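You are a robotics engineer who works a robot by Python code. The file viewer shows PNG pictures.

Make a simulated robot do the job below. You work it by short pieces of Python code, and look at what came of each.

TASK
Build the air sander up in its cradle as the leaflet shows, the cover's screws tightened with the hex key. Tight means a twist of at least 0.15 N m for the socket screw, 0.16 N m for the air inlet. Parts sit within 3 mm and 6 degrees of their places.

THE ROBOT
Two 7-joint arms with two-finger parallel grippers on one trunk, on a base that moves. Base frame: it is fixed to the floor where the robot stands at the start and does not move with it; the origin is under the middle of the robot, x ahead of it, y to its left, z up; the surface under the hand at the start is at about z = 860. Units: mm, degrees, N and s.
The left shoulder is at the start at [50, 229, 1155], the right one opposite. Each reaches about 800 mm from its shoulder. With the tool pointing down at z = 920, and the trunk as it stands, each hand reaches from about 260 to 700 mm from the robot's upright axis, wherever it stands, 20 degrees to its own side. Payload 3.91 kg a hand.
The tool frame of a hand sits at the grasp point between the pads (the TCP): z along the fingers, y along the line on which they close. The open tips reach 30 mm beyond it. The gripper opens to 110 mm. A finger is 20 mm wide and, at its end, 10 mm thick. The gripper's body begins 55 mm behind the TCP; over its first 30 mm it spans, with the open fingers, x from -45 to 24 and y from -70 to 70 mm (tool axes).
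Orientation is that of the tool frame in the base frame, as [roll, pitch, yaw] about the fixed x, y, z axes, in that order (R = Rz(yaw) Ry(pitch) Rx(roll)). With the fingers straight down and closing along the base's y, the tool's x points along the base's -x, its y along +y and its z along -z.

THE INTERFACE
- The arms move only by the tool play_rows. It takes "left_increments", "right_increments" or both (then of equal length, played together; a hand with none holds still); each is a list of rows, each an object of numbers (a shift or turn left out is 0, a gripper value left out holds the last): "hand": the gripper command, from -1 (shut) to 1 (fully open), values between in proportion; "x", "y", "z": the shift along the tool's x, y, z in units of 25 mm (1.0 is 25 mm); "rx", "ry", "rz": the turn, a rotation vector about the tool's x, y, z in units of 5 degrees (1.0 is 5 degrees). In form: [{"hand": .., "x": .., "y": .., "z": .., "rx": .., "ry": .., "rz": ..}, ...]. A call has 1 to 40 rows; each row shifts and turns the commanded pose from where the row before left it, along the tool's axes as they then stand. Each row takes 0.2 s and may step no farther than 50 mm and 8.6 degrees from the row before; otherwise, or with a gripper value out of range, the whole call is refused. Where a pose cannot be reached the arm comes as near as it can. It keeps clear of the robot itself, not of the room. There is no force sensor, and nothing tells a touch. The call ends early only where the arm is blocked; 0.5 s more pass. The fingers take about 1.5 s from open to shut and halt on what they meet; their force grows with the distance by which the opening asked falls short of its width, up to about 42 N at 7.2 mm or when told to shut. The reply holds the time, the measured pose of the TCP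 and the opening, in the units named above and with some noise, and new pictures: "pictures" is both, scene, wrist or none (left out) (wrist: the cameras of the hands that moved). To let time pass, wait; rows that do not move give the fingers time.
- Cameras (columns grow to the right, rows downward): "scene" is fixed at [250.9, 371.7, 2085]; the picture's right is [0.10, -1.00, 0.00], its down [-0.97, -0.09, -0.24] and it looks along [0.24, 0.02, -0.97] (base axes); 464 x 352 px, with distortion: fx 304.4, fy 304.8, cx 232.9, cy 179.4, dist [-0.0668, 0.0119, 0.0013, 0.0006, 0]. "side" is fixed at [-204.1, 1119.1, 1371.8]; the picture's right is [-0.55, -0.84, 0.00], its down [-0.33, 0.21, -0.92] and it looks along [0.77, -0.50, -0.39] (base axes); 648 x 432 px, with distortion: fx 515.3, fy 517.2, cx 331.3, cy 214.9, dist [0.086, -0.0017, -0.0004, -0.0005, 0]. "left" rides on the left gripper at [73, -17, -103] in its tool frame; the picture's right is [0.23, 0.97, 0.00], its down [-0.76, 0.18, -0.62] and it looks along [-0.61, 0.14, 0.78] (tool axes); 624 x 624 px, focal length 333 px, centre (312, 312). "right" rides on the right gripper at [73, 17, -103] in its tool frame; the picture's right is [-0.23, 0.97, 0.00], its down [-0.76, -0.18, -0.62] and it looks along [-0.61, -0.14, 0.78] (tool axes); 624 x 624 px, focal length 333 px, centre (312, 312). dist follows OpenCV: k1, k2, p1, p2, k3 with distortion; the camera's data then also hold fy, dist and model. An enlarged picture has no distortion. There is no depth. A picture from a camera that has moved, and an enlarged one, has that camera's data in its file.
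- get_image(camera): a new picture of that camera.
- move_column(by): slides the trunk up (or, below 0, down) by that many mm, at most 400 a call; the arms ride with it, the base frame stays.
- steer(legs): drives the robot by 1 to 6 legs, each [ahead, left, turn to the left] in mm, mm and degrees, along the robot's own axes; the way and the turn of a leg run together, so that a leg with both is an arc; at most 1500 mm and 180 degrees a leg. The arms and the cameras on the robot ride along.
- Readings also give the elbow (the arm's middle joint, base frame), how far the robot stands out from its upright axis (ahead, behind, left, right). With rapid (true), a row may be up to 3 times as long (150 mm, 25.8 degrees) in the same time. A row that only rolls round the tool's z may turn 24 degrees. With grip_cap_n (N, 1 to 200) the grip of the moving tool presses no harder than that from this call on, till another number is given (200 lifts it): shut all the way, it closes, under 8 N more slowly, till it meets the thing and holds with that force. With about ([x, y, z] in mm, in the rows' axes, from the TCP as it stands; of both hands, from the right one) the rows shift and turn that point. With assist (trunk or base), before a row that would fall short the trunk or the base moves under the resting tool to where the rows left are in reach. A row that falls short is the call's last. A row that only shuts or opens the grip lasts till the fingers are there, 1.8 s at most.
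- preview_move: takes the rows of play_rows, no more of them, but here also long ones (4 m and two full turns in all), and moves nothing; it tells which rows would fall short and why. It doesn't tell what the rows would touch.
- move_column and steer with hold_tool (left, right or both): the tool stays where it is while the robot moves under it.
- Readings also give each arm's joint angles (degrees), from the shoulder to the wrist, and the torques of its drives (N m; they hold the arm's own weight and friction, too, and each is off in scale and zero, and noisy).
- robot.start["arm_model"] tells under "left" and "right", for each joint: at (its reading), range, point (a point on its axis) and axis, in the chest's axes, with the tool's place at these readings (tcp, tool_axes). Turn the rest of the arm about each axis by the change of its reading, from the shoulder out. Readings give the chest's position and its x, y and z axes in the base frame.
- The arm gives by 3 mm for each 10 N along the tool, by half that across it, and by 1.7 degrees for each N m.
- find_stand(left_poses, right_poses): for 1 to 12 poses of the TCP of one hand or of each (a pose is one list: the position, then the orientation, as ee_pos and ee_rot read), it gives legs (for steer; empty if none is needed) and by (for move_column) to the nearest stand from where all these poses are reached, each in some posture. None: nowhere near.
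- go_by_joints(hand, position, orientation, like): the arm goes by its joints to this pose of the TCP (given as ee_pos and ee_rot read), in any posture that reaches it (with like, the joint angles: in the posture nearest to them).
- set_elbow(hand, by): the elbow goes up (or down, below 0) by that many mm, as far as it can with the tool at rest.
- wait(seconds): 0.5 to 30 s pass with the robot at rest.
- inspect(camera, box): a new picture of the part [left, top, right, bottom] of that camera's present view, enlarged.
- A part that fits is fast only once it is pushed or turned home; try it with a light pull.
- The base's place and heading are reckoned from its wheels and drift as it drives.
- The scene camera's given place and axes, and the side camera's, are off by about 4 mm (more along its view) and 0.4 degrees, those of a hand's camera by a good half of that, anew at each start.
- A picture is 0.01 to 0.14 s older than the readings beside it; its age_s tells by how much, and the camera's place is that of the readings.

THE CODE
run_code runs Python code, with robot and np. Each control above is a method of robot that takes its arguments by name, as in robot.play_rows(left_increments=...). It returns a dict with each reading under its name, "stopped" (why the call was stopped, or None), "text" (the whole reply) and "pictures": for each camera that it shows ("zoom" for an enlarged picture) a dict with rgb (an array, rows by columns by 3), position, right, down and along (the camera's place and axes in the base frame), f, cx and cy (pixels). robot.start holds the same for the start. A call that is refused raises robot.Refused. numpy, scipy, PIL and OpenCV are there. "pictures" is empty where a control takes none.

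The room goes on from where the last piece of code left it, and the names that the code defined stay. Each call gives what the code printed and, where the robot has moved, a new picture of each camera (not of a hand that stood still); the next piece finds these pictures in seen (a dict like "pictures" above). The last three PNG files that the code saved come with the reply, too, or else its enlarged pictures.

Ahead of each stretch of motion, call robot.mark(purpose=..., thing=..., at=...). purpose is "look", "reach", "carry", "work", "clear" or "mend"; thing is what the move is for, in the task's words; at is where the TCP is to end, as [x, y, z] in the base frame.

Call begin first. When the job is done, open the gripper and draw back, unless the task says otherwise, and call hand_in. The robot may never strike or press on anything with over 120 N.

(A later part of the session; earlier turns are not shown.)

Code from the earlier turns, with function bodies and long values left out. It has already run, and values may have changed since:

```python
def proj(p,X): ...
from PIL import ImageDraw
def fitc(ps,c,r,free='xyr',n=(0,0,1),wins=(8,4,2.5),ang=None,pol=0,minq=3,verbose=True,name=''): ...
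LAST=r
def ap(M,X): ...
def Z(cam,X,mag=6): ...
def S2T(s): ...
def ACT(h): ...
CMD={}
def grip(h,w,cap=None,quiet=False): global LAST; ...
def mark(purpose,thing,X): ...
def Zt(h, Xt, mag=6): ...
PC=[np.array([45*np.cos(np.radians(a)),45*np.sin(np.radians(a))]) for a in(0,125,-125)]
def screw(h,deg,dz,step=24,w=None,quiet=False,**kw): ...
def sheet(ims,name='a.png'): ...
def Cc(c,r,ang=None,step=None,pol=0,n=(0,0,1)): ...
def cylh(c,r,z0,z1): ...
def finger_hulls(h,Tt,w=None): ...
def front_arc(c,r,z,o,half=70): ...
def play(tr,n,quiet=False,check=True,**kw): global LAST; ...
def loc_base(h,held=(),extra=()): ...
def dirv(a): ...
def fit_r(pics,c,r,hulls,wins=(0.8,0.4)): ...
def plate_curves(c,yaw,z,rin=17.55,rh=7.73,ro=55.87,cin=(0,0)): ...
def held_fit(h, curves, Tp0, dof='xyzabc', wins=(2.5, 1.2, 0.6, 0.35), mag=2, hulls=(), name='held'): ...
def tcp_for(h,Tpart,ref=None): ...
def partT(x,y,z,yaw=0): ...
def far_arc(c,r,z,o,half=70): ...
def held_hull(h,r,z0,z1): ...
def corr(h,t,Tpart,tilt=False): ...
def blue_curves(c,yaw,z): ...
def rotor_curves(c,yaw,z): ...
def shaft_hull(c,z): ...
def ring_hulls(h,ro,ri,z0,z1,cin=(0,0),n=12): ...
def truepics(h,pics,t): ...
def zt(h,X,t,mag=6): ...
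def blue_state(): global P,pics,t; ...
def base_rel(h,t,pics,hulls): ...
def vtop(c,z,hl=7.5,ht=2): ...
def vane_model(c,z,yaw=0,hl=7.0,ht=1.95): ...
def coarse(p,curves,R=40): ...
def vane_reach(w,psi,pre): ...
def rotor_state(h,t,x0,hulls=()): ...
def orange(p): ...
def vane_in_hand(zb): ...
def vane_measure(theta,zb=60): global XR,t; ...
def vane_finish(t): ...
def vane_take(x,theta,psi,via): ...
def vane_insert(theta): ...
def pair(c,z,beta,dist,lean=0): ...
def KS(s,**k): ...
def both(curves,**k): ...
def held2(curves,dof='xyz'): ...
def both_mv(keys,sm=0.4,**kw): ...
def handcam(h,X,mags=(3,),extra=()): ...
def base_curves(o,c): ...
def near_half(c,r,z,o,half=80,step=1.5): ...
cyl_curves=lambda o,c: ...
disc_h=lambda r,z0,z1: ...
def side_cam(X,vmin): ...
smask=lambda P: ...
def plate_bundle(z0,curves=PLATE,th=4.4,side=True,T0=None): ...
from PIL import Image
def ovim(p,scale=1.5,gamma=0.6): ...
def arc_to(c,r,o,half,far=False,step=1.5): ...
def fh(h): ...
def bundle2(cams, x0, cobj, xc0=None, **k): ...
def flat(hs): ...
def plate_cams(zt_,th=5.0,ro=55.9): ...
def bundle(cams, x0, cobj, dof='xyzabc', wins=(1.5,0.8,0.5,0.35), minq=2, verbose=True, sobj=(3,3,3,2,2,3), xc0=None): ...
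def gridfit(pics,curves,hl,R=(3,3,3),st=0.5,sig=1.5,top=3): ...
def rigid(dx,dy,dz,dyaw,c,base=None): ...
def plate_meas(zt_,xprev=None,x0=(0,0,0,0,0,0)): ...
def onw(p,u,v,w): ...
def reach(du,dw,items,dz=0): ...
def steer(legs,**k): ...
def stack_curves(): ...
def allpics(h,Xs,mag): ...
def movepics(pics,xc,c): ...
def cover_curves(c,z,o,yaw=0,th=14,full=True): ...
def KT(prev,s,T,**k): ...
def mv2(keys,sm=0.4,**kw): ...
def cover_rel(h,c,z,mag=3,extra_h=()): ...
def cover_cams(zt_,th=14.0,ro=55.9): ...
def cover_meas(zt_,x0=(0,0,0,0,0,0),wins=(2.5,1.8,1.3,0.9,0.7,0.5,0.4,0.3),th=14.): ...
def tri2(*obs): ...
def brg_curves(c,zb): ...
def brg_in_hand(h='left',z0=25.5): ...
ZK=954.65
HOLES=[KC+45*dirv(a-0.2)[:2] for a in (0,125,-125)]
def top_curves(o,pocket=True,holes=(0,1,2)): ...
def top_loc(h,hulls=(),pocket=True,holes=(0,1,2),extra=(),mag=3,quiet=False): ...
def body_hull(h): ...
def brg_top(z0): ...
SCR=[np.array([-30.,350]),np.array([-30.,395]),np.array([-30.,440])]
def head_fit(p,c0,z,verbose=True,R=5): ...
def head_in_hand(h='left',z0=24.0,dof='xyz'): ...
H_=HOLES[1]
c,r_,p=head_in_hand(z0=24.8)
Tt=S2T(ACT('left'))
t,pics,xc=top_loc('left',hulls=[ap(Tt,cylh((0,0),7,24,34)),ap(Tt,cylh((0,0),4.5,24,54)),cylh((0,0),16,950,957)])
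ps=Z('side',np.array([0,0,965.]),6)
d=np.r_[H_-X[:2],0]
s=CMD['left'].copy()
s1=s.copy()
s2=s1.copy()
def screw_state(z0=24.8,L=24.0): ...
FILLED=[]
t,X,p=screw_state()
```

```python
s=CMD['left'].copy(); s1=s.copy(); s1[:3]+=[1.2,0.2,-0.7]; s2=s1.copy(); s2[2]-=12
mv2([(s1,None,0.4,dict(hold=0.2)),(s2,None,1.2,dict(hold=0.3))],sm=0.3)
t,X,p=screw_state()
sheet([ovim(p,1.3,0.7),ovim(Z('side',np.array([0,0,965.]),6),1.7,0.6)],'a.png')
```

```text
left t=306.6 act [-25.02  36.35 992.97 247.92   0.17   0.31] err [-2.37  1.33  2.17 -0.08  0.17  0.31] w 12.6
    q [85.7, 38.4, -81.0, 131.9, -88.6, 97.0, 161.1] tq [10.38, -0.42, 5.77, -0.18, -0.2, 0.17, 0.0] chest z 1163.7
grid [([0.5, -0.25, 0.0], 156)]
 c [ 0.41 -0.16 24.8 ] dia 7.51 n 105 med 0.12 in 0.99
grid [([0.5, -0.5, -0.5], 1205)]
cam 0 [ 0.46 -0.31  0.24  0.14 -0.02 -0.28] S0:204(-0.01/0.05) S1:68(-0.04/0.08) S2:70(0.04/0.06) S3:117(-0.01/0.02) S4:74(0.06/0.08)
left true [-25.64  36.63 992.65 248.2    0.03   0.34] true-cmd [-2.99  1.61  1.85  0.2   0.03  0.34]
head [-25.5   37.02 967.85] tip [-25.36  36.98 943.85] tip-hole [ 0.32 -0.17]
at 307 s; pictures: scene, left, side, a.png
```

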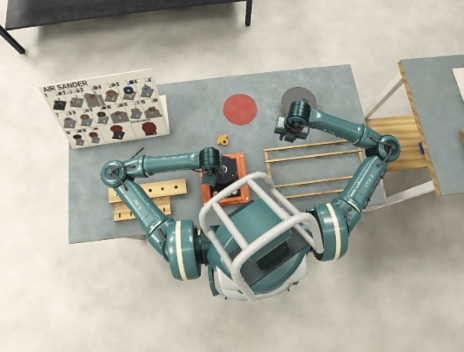

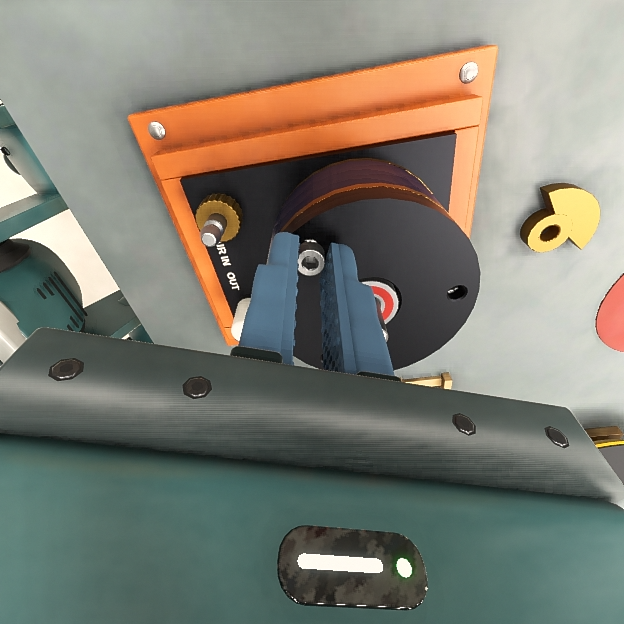

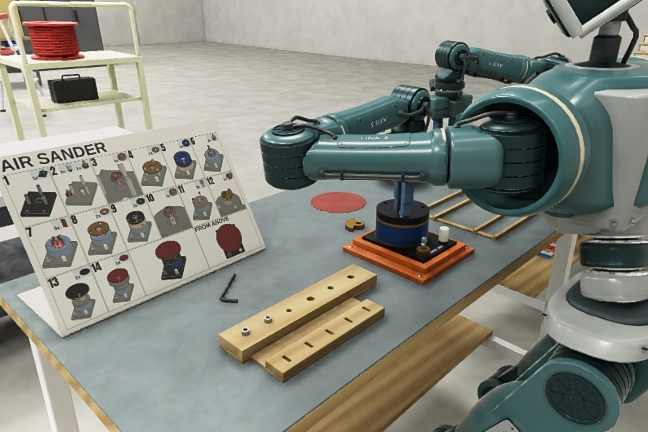

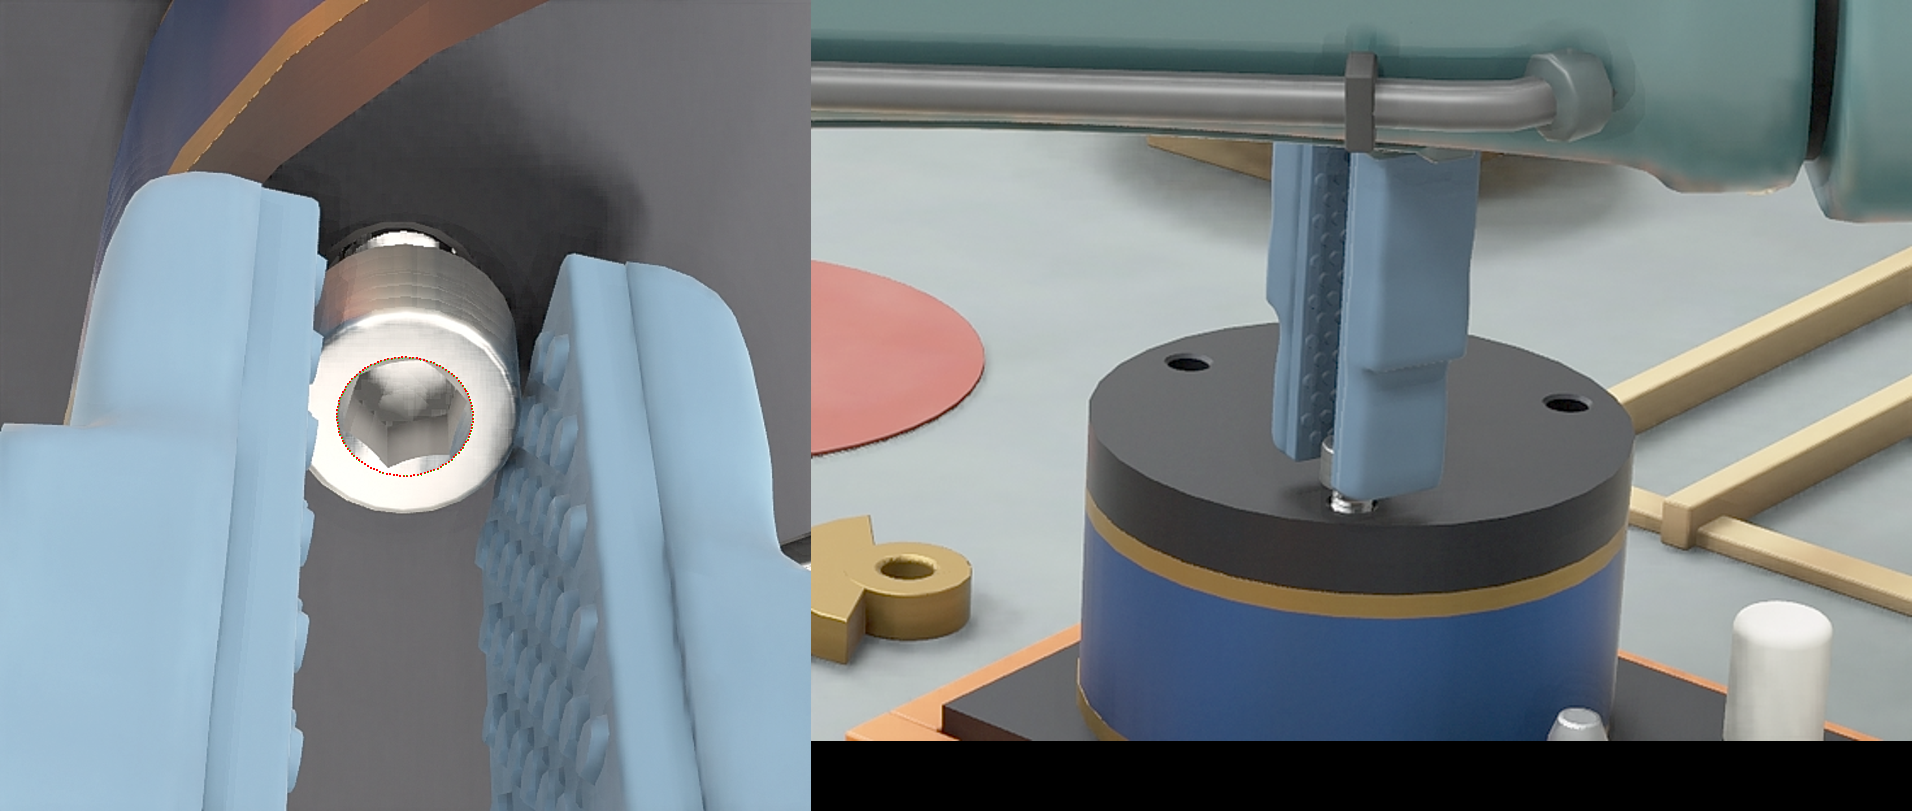

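```python
s=CMD['left'].copy(); s2=s.copy(); s2[:3]+=[-0.15,0.1,-3.2]
mv2([(s2,None,0.7,dict(hold=0.3))],sm=0.3)
t,X,p=screw_state()
sheet([ovim(p,1.3,0.7),ovim(Z('side',np.array([0,0,965.]),6),1.7,0.6)],'a.png')
```

```text
left t=307.7 act [-25.06  35.57 991.65 247.96   0.19   0.3 ] err [-2.26  0.45  4.05 -0.04  0.19  0.3 ] w 12.6
    q [85.5, 38.4, -81.1, 131.9, -89.0, 96.9, 161.2] tq [9.12, 0.36, 4.11, -0.48, -0.14, -0.05, -0.07] chest z 1163.8
grid [([0.0, 0.0, 0.0], 153)]
 c [-0.12 -0.05 24.8 ] dia 7.58 n 117 med 0.14 in 0.99
grid [([0.5, -1.0, -0.5], 1219)]
cam 0 [ 0.41 -1.05 -0.24  0.14  0.02 -0.22] S0:203(-0.02/0.06) S1:64(-0.02/0.07) S2:67(0.04/0.05) S3:111(-0.01/0.02) S4:75(0.07/0.08)
left true [-25.63  36.6  991.79 248.18   0.07   0.37] true-cmd [-2.83  1.49  4.19  0.18  0.07  0.37]
head [-25.56  36.47 966.99] tip [-25.4   36.44 942.99] tip-hole [ 0.28 -0.71]
at 308 s; pictures: scene, side, a.png
```

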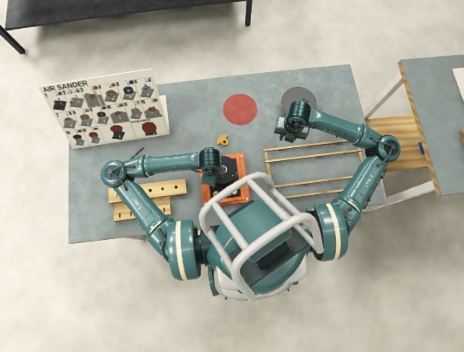

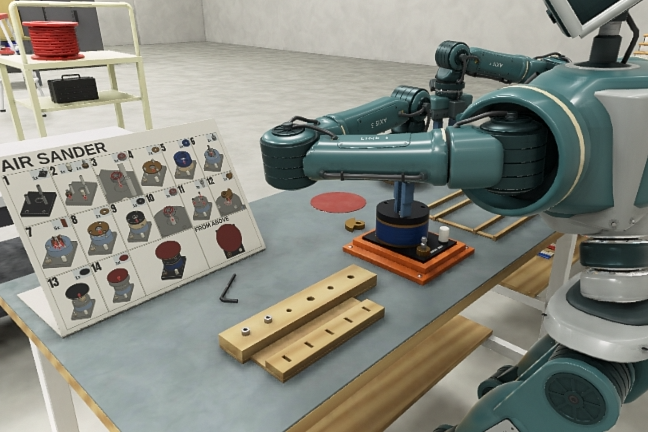

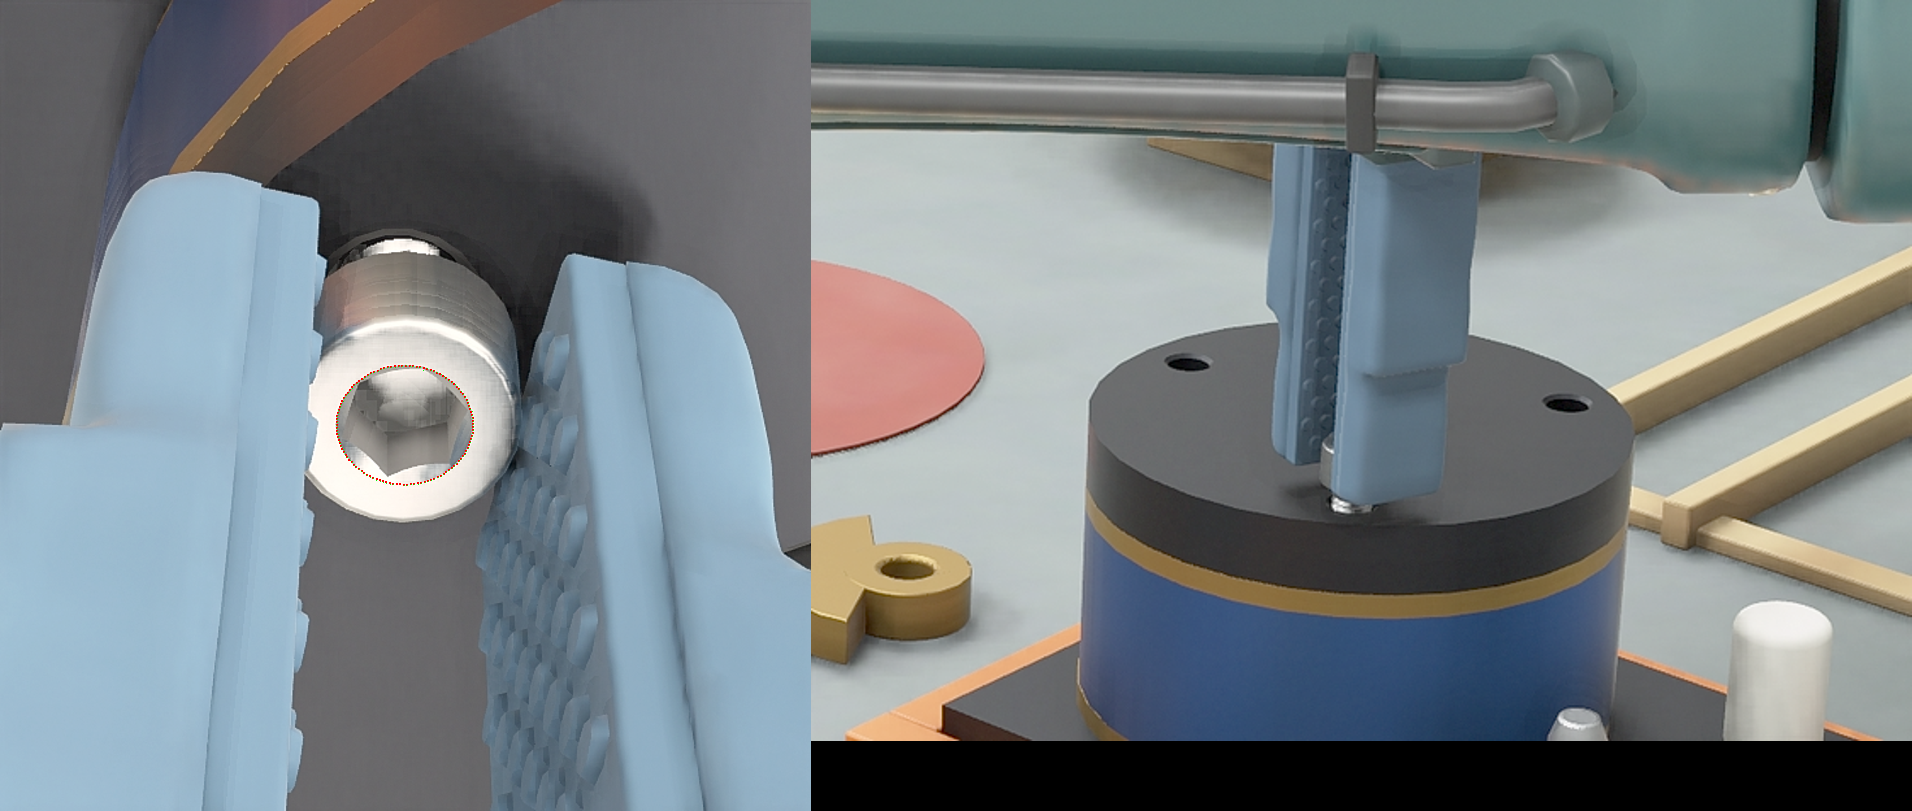

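```python
mark('work','socket screw',CMD['left'][:3])
screw('left',320,0.0)
t,X,p=screw_state(z0=24.0)
sheet([ovim(p,1.3,0.7),ovim(Z('side',np.array([0,0,965.]),6),1.7,0.6)],'a.png')
```

```text
left t=311.2 act [-24.66  36.83 988.85 -72.04  -0.07   0.23] err [-1.85  1.71  1.25 -0.04 -0.07  0.23] w 12.6
    q [83.1, 38.4, -80.9, 131.9, -91.0, 97.2, -159.1] tq [10.05, 0.41, 5.77, 0.18, -0.05, -0.1, -0.07] chest z 1170.9
grid [([-0.5, 0.0, 0.0], 135)]
 c [-0.64  0.13 24.  ] dia 7.59 n 99 med 0.19 in 0.95
grid [([0.5, 0.0, 0.0], 829)]
cam 0 [ 0.82 -0.09 -0.5   0.06  0.05 -0.  ] S0:222(-0.00/0.05) S1:74(-0.03/0.08) S2:75(0.01/0.05)
left true [-25.51  36.95 989.29 -72.04  -0.14   0.26] true-cmd [-2.7   1.83  1.69 -0.04 -0.14  0.26]
head [-25.07  36.37 965.3 ] tip [-24.95  36.34 941.3 ] tip-hole [ 0.74 -0.81]
at 311 s; pictures: scene, left, side, a.png
```

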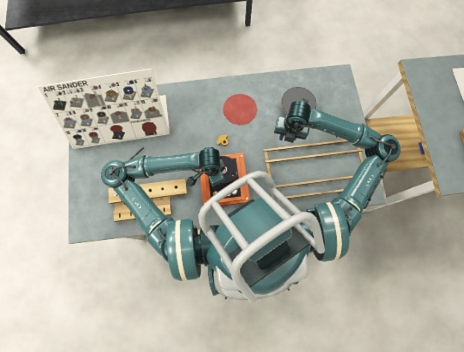

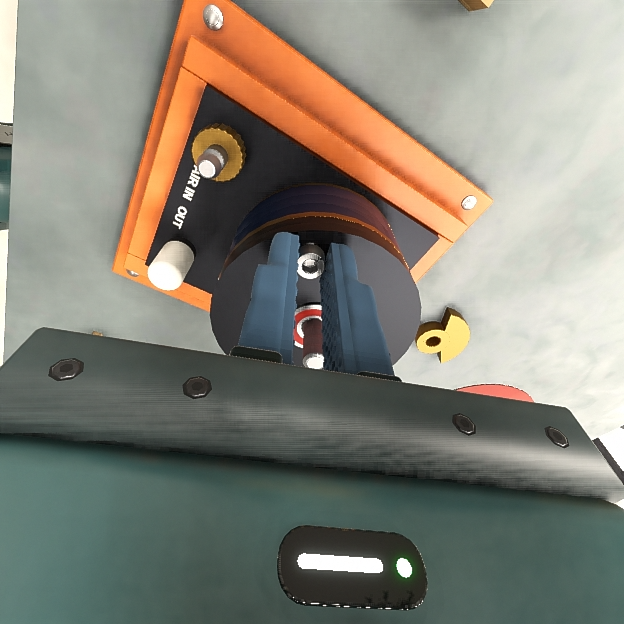

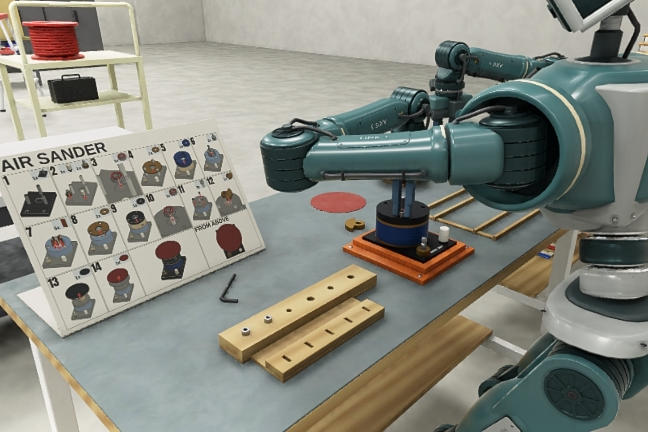

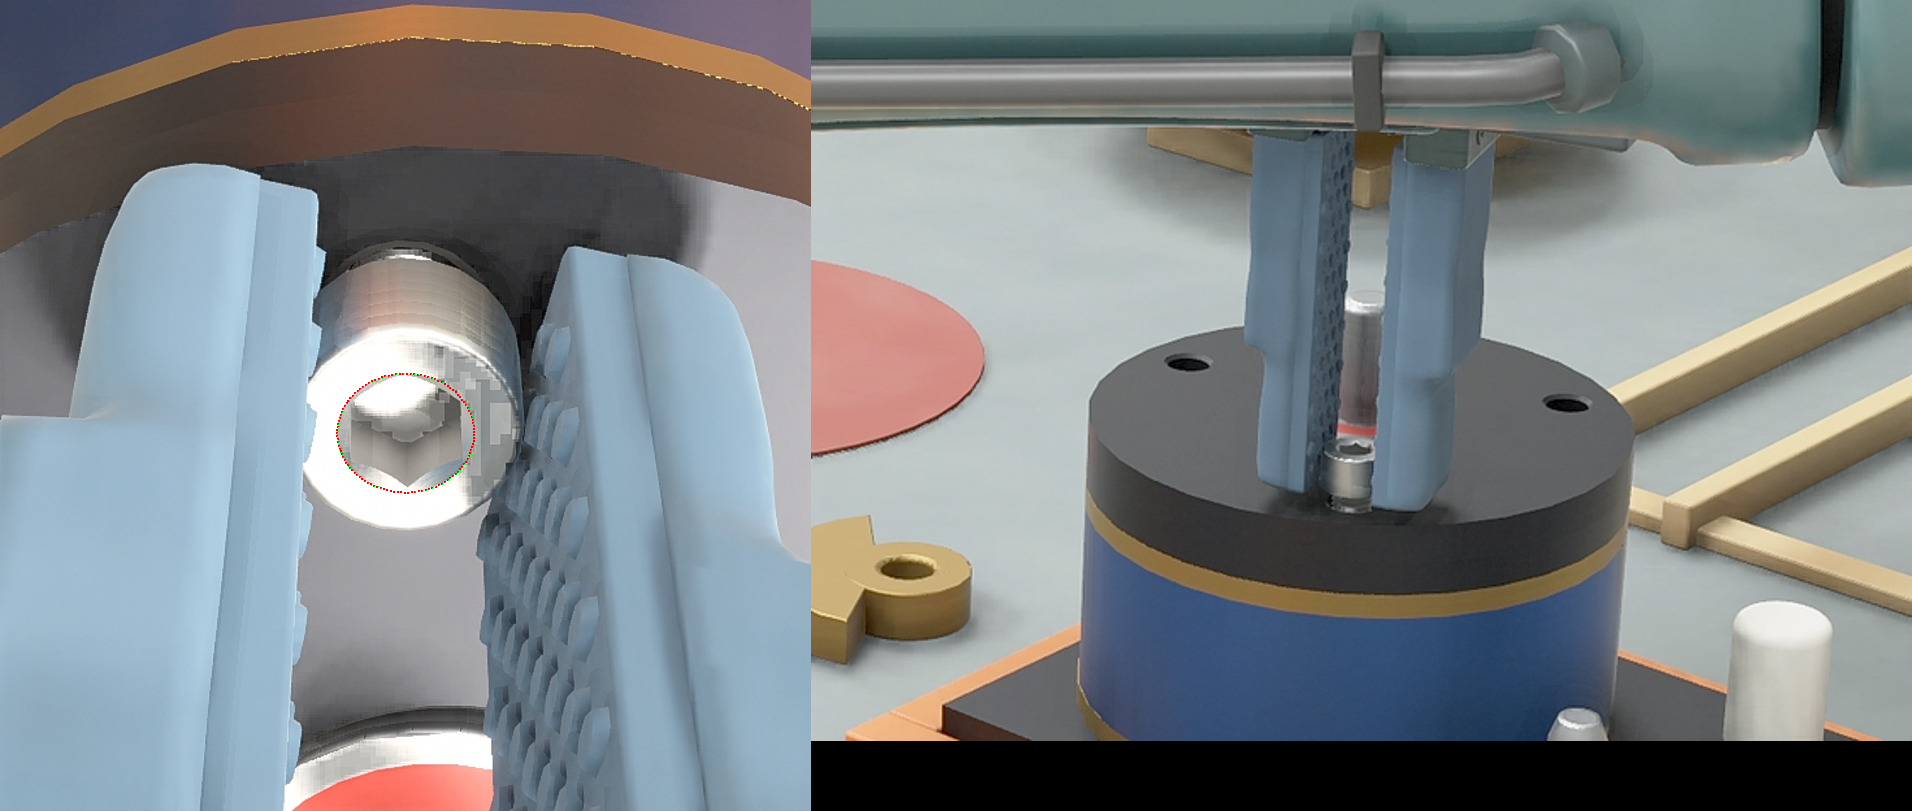

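```python
def side_pic(X=(0,0,962.)):
    return movepics([Z('side',np.array(X,float),6)],[0.22,-0.33,-0.52,-0.03,0.08,0.05],np.array([0,0,935.]))[0]
def head_z(i,z0,hands=('left',),show_=False):
    ps=side_pic(); hl=flat([fh(h) for h in hands])
    cs=[Cc((*HOLES[i],z0),3.7,step=6),Cc((*HOLES[i],z0-0.3),6.35,step=6)]
    g=gridfit([ps],cs,hl,R=(0,0,1.5),st=0.1,sig=0.8,top=2)
    return z0+g[2],ps
def stroke(h,deg,up=0.0,wopen=20,cap=8,back=None):
    grip(h,wopen,cap=cap,quiet=True)
    screw(h,-(back or deg),up,quiet=True)
    grip(h,0,cap=cap,quiet=True)
    screw(h,deg,-1.25*deg/360,quiet=True)
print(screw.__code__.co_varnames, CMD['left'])
stroke('left',320,up=1.0); print(CMD['left'],LAST['left_width'])
t,X,p=screw_state(z0=24.0)
z,ps=head_z(1,965.5); print(z)
sheet([ovim(p,1.3,0.7),ovim(ps,1.7,0.6)],'a.png')
```

```text
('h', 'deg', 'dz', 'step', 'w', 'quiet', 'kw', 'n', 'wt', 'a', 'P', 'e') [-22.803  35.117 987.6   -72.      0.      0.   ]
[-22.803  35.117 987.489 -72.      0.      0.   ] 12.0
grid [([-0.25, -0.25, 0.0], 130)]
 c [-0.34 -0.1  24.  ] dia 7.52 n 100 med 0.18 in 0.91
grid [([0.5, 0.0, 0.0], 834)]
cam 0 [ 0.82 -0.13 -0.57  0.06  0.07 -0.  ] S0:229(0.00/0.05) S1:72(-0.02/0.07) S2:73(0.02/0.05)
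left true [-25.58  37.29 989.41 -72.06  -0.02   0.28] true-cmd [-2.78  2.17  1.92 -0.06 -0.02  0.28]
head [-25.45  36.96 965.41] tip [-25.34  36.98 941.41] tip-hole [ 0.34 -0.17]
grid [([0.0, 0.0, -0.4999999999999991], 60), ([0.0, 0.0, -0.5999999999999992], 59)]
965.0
at 321 s; pictures: scene, side, a.png
```

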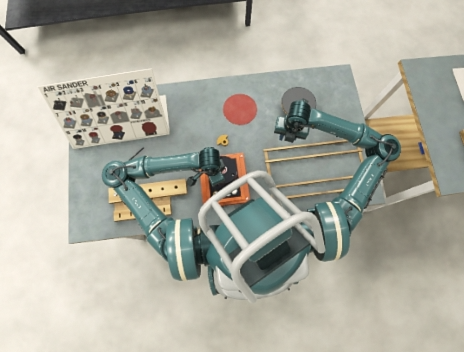

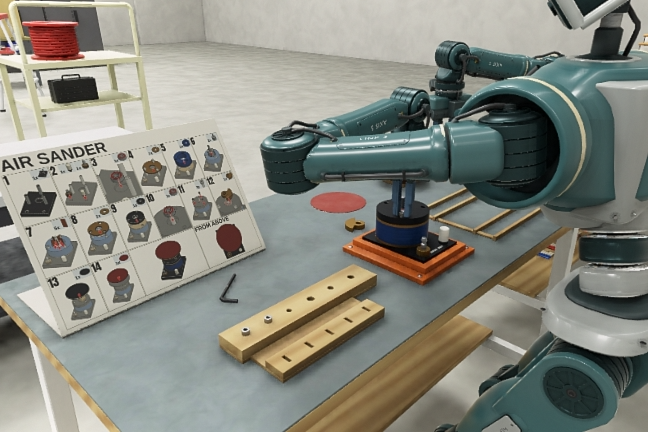

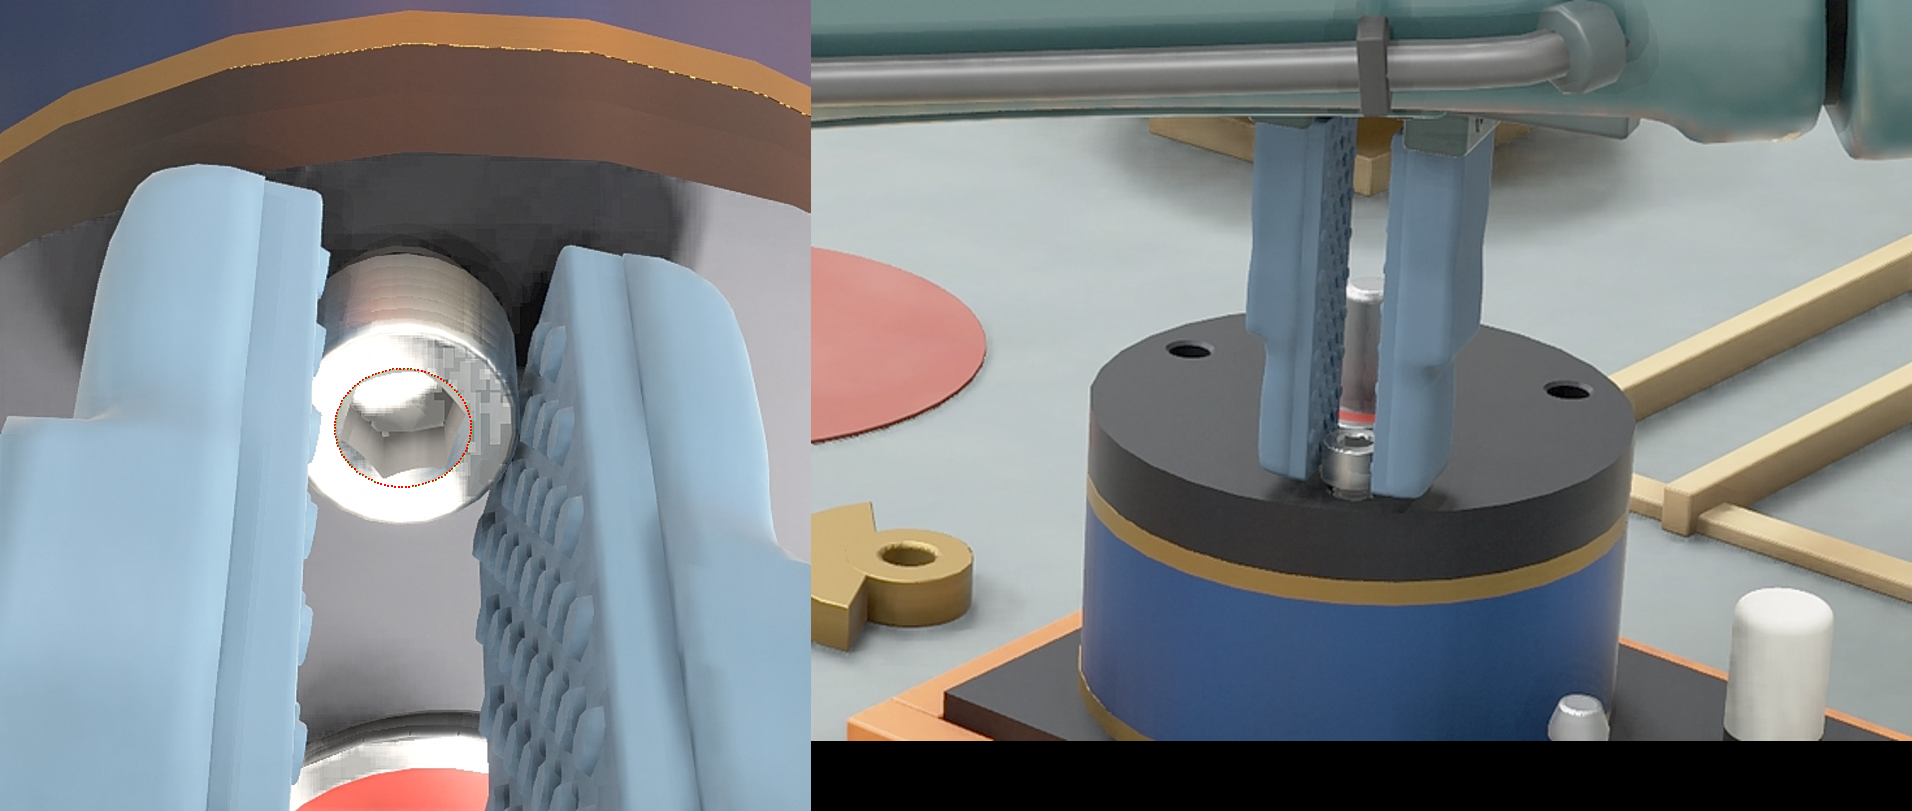

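```python
stroke('left',320,up=0.3); print(CMD['left'],LAST['left_width'],LAST['left_joint angles'],LAST['chest position'])
t,X,p=screw_state(z0=24.3)
z,ps=head_z(1,964.2); print(z)
def head_ov(ps,i,z,half=40,scale=8,c=None):
    c=PC[i] if c is None else c; o=ps['position']
    cs=[Cc((*c,z),3.7,step=12),Cc((*c,z-0.3),6.4,step=8),arc_to((*c,z-8),6.45,o,90,step=8),arc_to((*HOLES[i],ZK),5.1,o,90,step=8)]
    u,v=proj(ps,np.array([[*c,z-4]]))[0]; u0,v0=int(u-half),int(v-half)
    a=(255*(ps['rgb'][v0:v0+2*half,u0:u0+2*half]/255.)**0.55).astype(np.uint8); im=Image.fromarray(a).resize((2*half*scale,)*2,Image.BICUBIC); d=ImageDraw.Draw(im)
    for X_,_,_ in cs:
        for (uu,vv) in (proj(ps,X_)-[u0,v0]+0.5)*scale: d.rectangle([uu-1,vv-1,uu,vv],fill=(255,0,0))
    return im
sheet([ovim(p,1,0.7),head_ov(ps,1,z)],'a.png')
```

```text
[-22.803  35.117 986.678 -72.      0.      0.   ] 12.4 [81.6, 38.0, -78.5, 132.2, -91.3, 99.3, -158.7] [252.9, 296.6, 1166.8]
grid [([0.0, 0.0, 0.0], 133)]
 c [-0.18 -0.01 24.3 ] dia 7.50 n 112 med 0.21 in 0.96
grid [([1.5, 0.5, -1.0], 817)]
cam 0 [ 1.63  0.32 -1.4   0.07  0.12 -0.  ] S0:219(-0.00/0.06) S1:73(-0.03/0.07) S2:73(0.03/0.04)
left true [-25.88  37.21 988.93 -72.07  -0.07   0.66] true-cmd [-3.08  2.1   2.26 -0.07 -0.07  0.66]
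head [-25.55  37.1  964.64] tip [-25.28  37.16 940.64] tip-hole [0.4  0.01]
grid [([0.0, 0.0, 0.9000000000000021], 73), ([0.0, 0.0, 0.800000000000002], 73)]
965.1
at 330 s; pictures: scene, side, a.png
```

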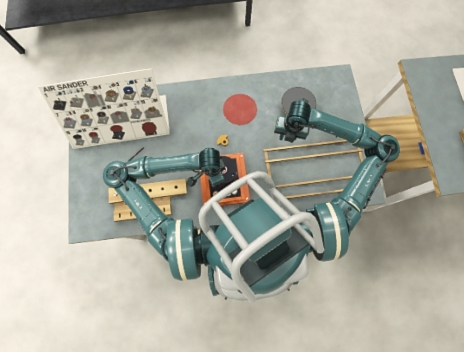

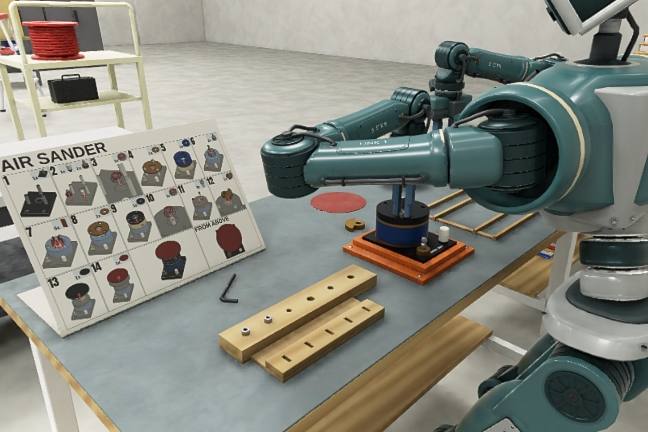

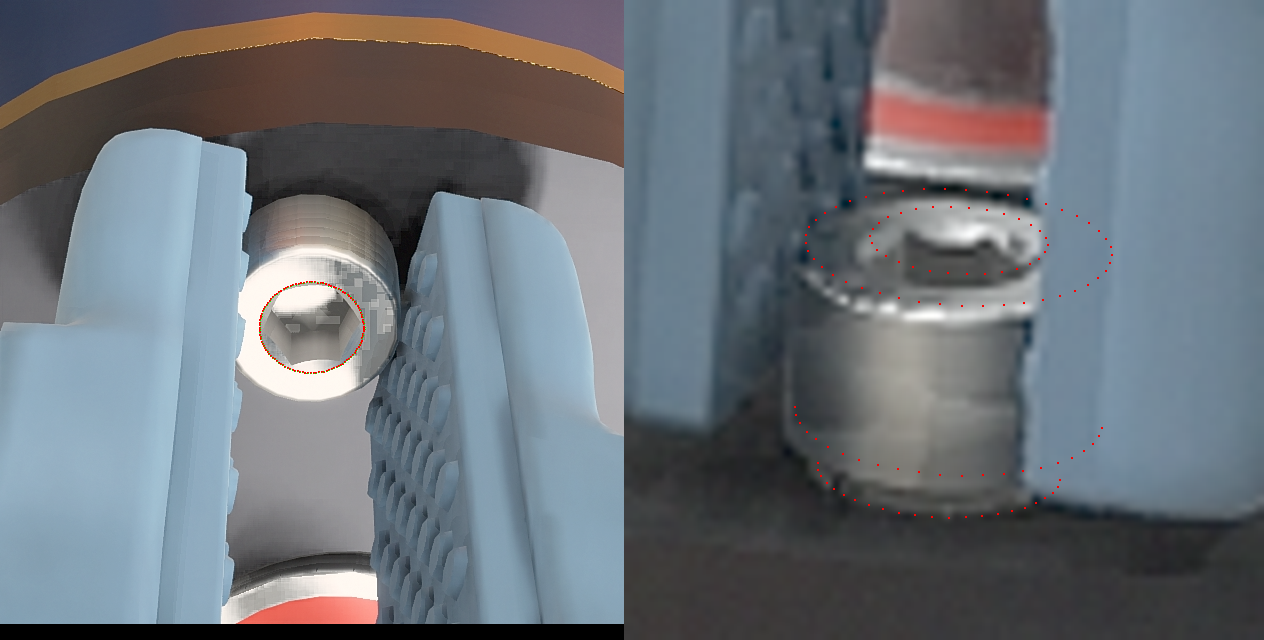

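```python
stroke('left',320,up=0.3); print(CMD['left'],LAST['left_width'],LAST['left_joint angles'],LAST['chest position'])
t,X,p=screw_state(z0=24.6)
ps=side_pic(); im1=head_ov(ps,1,963.45,c=HOLES[1]); im0=ovim(p,1,0.7)
def to_rack(k,off):
    s=CMD['left'].copy(); s1=s.copy(); s1[2]=1020; s1[3]+=10
    mark('clear','socket screw',s1[:3])
    grip('left',24,cap=8,quiet=True)
    mark('reach','socket screw',[*SCR[k],926])
    c=SCR[k]+off
    mv2([(s1,None,0.5),(np.array([-20,200,1015,90,0,0]),None,3.7),(np.array([*c,955,240,0,0]),None,3.7),(np.array([*c,922,245,0,0]),None,0.6,dict(hold=0.4))],sm=0.5)
FILLED=[HOLES[1]]
to_rack(1,np.array([2.8,-1.4]))
c,r_,p=head_in_hand(z0=34.5)
sheet([im0,im1,ovim(p,1,0.7)],'a.png')
```

```text
[-22.803  35.117 985.867 -72.      0.      0.   ] 12.5 [82.5, 38.2, -78.2, 131.9, -89.8, 99.2, -159.2] [252.5, 296.5, 1159.1]
grid [([-1.0, 0.0, 0.0], 149)]
 c [-1.08  0.07 24.6 ] dia 7.57 n 108 med 0.16 in 0.95
grid [([1.0, -0.5, -0.5], 802)]
cam 0 [ 1.32 -0.48 -0.62  0.1   0.05 -0.  ] S0:206(-0.00/0.06) S1:74(-0.01/0.07) S2:74(0.02/0.05)
left true [-25.71  37.5  986.92 -72.19  -0.13   0.21] true-cmd [-2.9   2.38  1.05 -0.19 -0.13  0.21]
head [-25.21  36.46 962.32] tip [-25.11  36.44 938.32] tip-hole [ 0.57 -0.71]
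left t=348.6 act [-29.3  394.7  922.99 245.1    0.39  -0.04] err [-2.1   1.1   0.99  0.1   0.39 -0.04] w 23.6
    q [68.7, 100.5, -78.6, 118.0, -91.6, 79.7, 83.1] tq [3.46, 3.95, 6.13, 0.01, -0.04, -0.04, -0.05] chest z 1152.2
grid [([-0.75, 1.5, 0.0], 148)]
 c [-0.88  1.51 34.5 ] dia 7.60 n 117 med 0.13 in 1.00
at 349 s; pictures: scene, left, side, a.png
```

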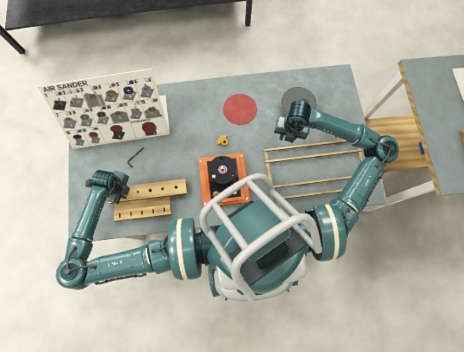

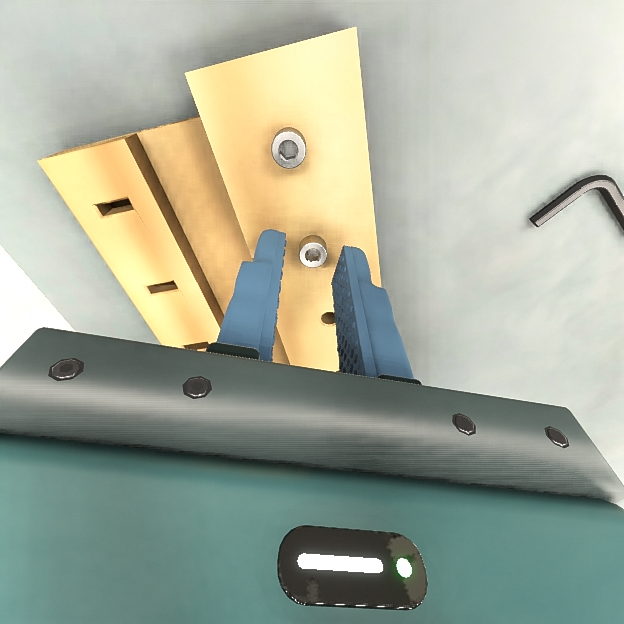

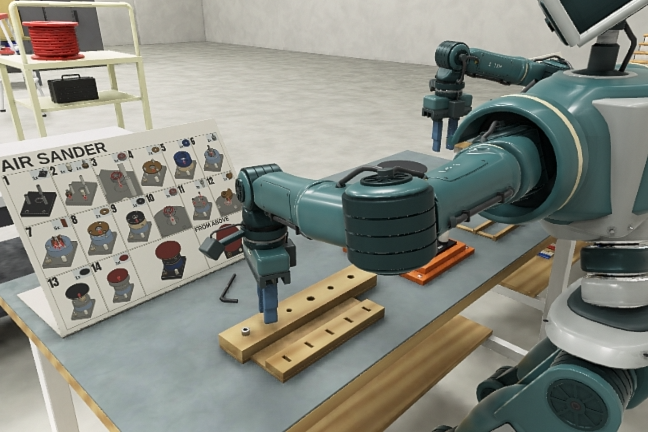

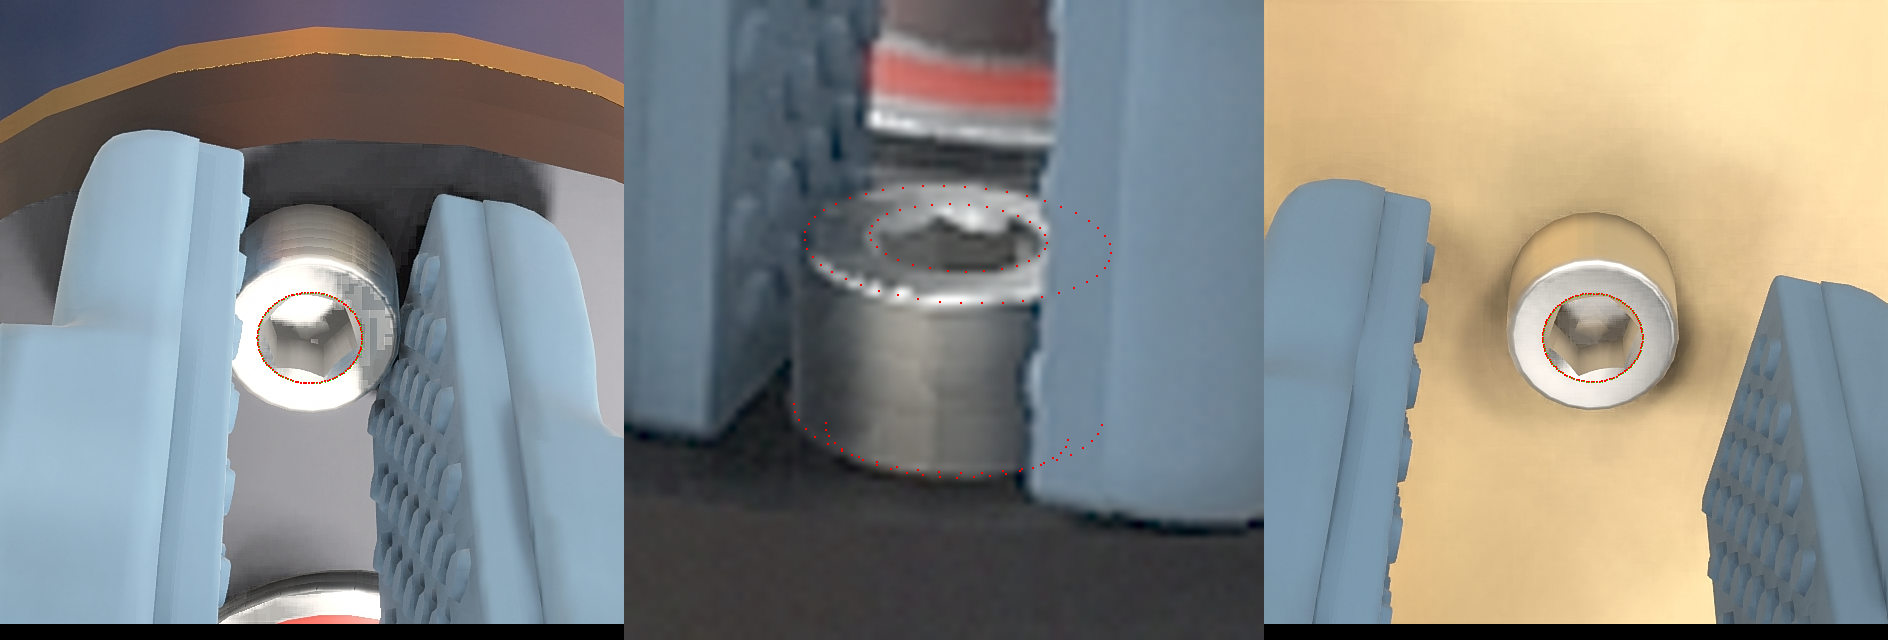

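```python
pA=Z('left',np.array([*SCR[1],888.]),6); pB=Z('left',np.array([*SCR[2],888.]),6)
h1=head_fit(pA,SCR[1],889.0); h2=head_fit(pB,SCR[2],889.0)
c1,c2=h1[0],h2[0]; sp=np.linalg.norm(c1-c2); o=pA['position']; c1t=o+(c1-o)*45/sp
a=ACT('left'); d=c1t+[0,0,24.3]-a[:3]; print(sp,c1t,a,d)
def take_screw(d):
    s=CMD['left'].copy(); s1=s.copy(); s1[:3]+=[d[0]*0.9,d[1]*0.9,d[2]*0.4]; s2=s1.copy(); s2[2]=s[2]+d[2]
    mark('reach','socket screw',s2[:3])
    mv2([(s1,None,0.3),(s2,None,0.4,dict(hold=0.2,wl=21))],sm=0.3,quiet=True)
    c,r_,p=head_in_hand(z0=24.3); 
    assert abs(c[0])<1.6 and abs(c[1])<2, c
    grip('left',0,cap=8)
take_screw(d)
H_=HOLES[2]
s=CMD['left'].copy(); s1=s.copy(); s1[2]+=26
mark('carry','socket screw',[*H_,1004])
tg=H_+np.array([2.6,-2.0])
mv2([(s1,None,0.6),(np.array([-28,330,990,246,0,0]),None,0.6),(np.array([-30,110,1036,246,0,0]),None,1.1),(np.array([-32,0,1036,244,0,0]),None,0.7),(np.array([*tg,1022,242,0,0]),None,0.5),(np.array([*tg,1005,242,0,0]),None,0.6,dict(hold=0.6))],sm=0.4)
t,X,p=screw_state(z0=24.5)
sheet([ovim(p,1.3,0.7),ovim(Z('side',np.array([0,0,965.]),6),1.7,0.6)],'a.png')
```

```text
grid [([1.75, -1.25, 0.0], 242)]
 c [-28.17 393.77 889.  ] dia 7.56 n 118 med 0.10 in 0.98
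grid [([1.75, -1.0, 0.0], 224)]
 c [-28.18 438.87 889.  ] dia 7.57 n 112 med 0.13 in 0.99
45.101704674761436 [-28.14  393.932 889.305] [-29.299 394.701 922.99  245.102   0.394  -0.037] [ 1.159 -0.768 -9.385]
grid [([0.5, -1.5, 0.0], 142)]
 c [ 0.37 -1.36 24.3 ] dia 7.54 n 115 med 0.17 in 0.99
left t=351.7 act [-28.27 393.47 913.87 245.15   0.44   0.08] err [-2.12  0.56  1.26  0.15  0.44  0.08] w 12.1
    q [67.7, 99.9, -79.4, 117.8, -92.4, 78.1, 83.5] tq [4.02, 4.51, 6.05, 0.12, 0.06, 0.01, -0.08] chest z 1152.2
left t=356.6 act [ -25.77  -38.05 1004.58  242.14    0.02    0.36] err [-2.43  0.52 -0.42  0.14  0.02  0.36] w 12.1
    q [93.5, 23.1, -84.8, 123.5, -84.0, 93.7, 162.9] tq [11.15, 0.48, 5.95, -0.58, 0.0, 0.0, -0.04] chest z 1155.7
grid [([0.25, -0.25, 0.0], 163)]
 c [ 0.16 -0.14 24.5 ] dia 7.53 n 117 med 0.13 in 0.99
grid [([1.0, -1.0, -0.5], 1390)]
cam 0 [ 1.06 -1.12 -0.95  0.03  0.01  0.11] S0:206(0.00/0.05) S3:221(-0.01/0.02) S4:27(0.04/0.06) S6:25(-0.00/0.02)
left true [ -26.91  -36.86 1005.54  242.02    0.      0.38] true-cmd [-3.57  1.72  0.54  0.02  0.    0.38]
head [-26.81 -36.73 981.04] tip [-26.67 -36.8  957.04] tip-hole [-0.73 -0.23]
at 357 s; pictures: scene, left, side, a.png
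```

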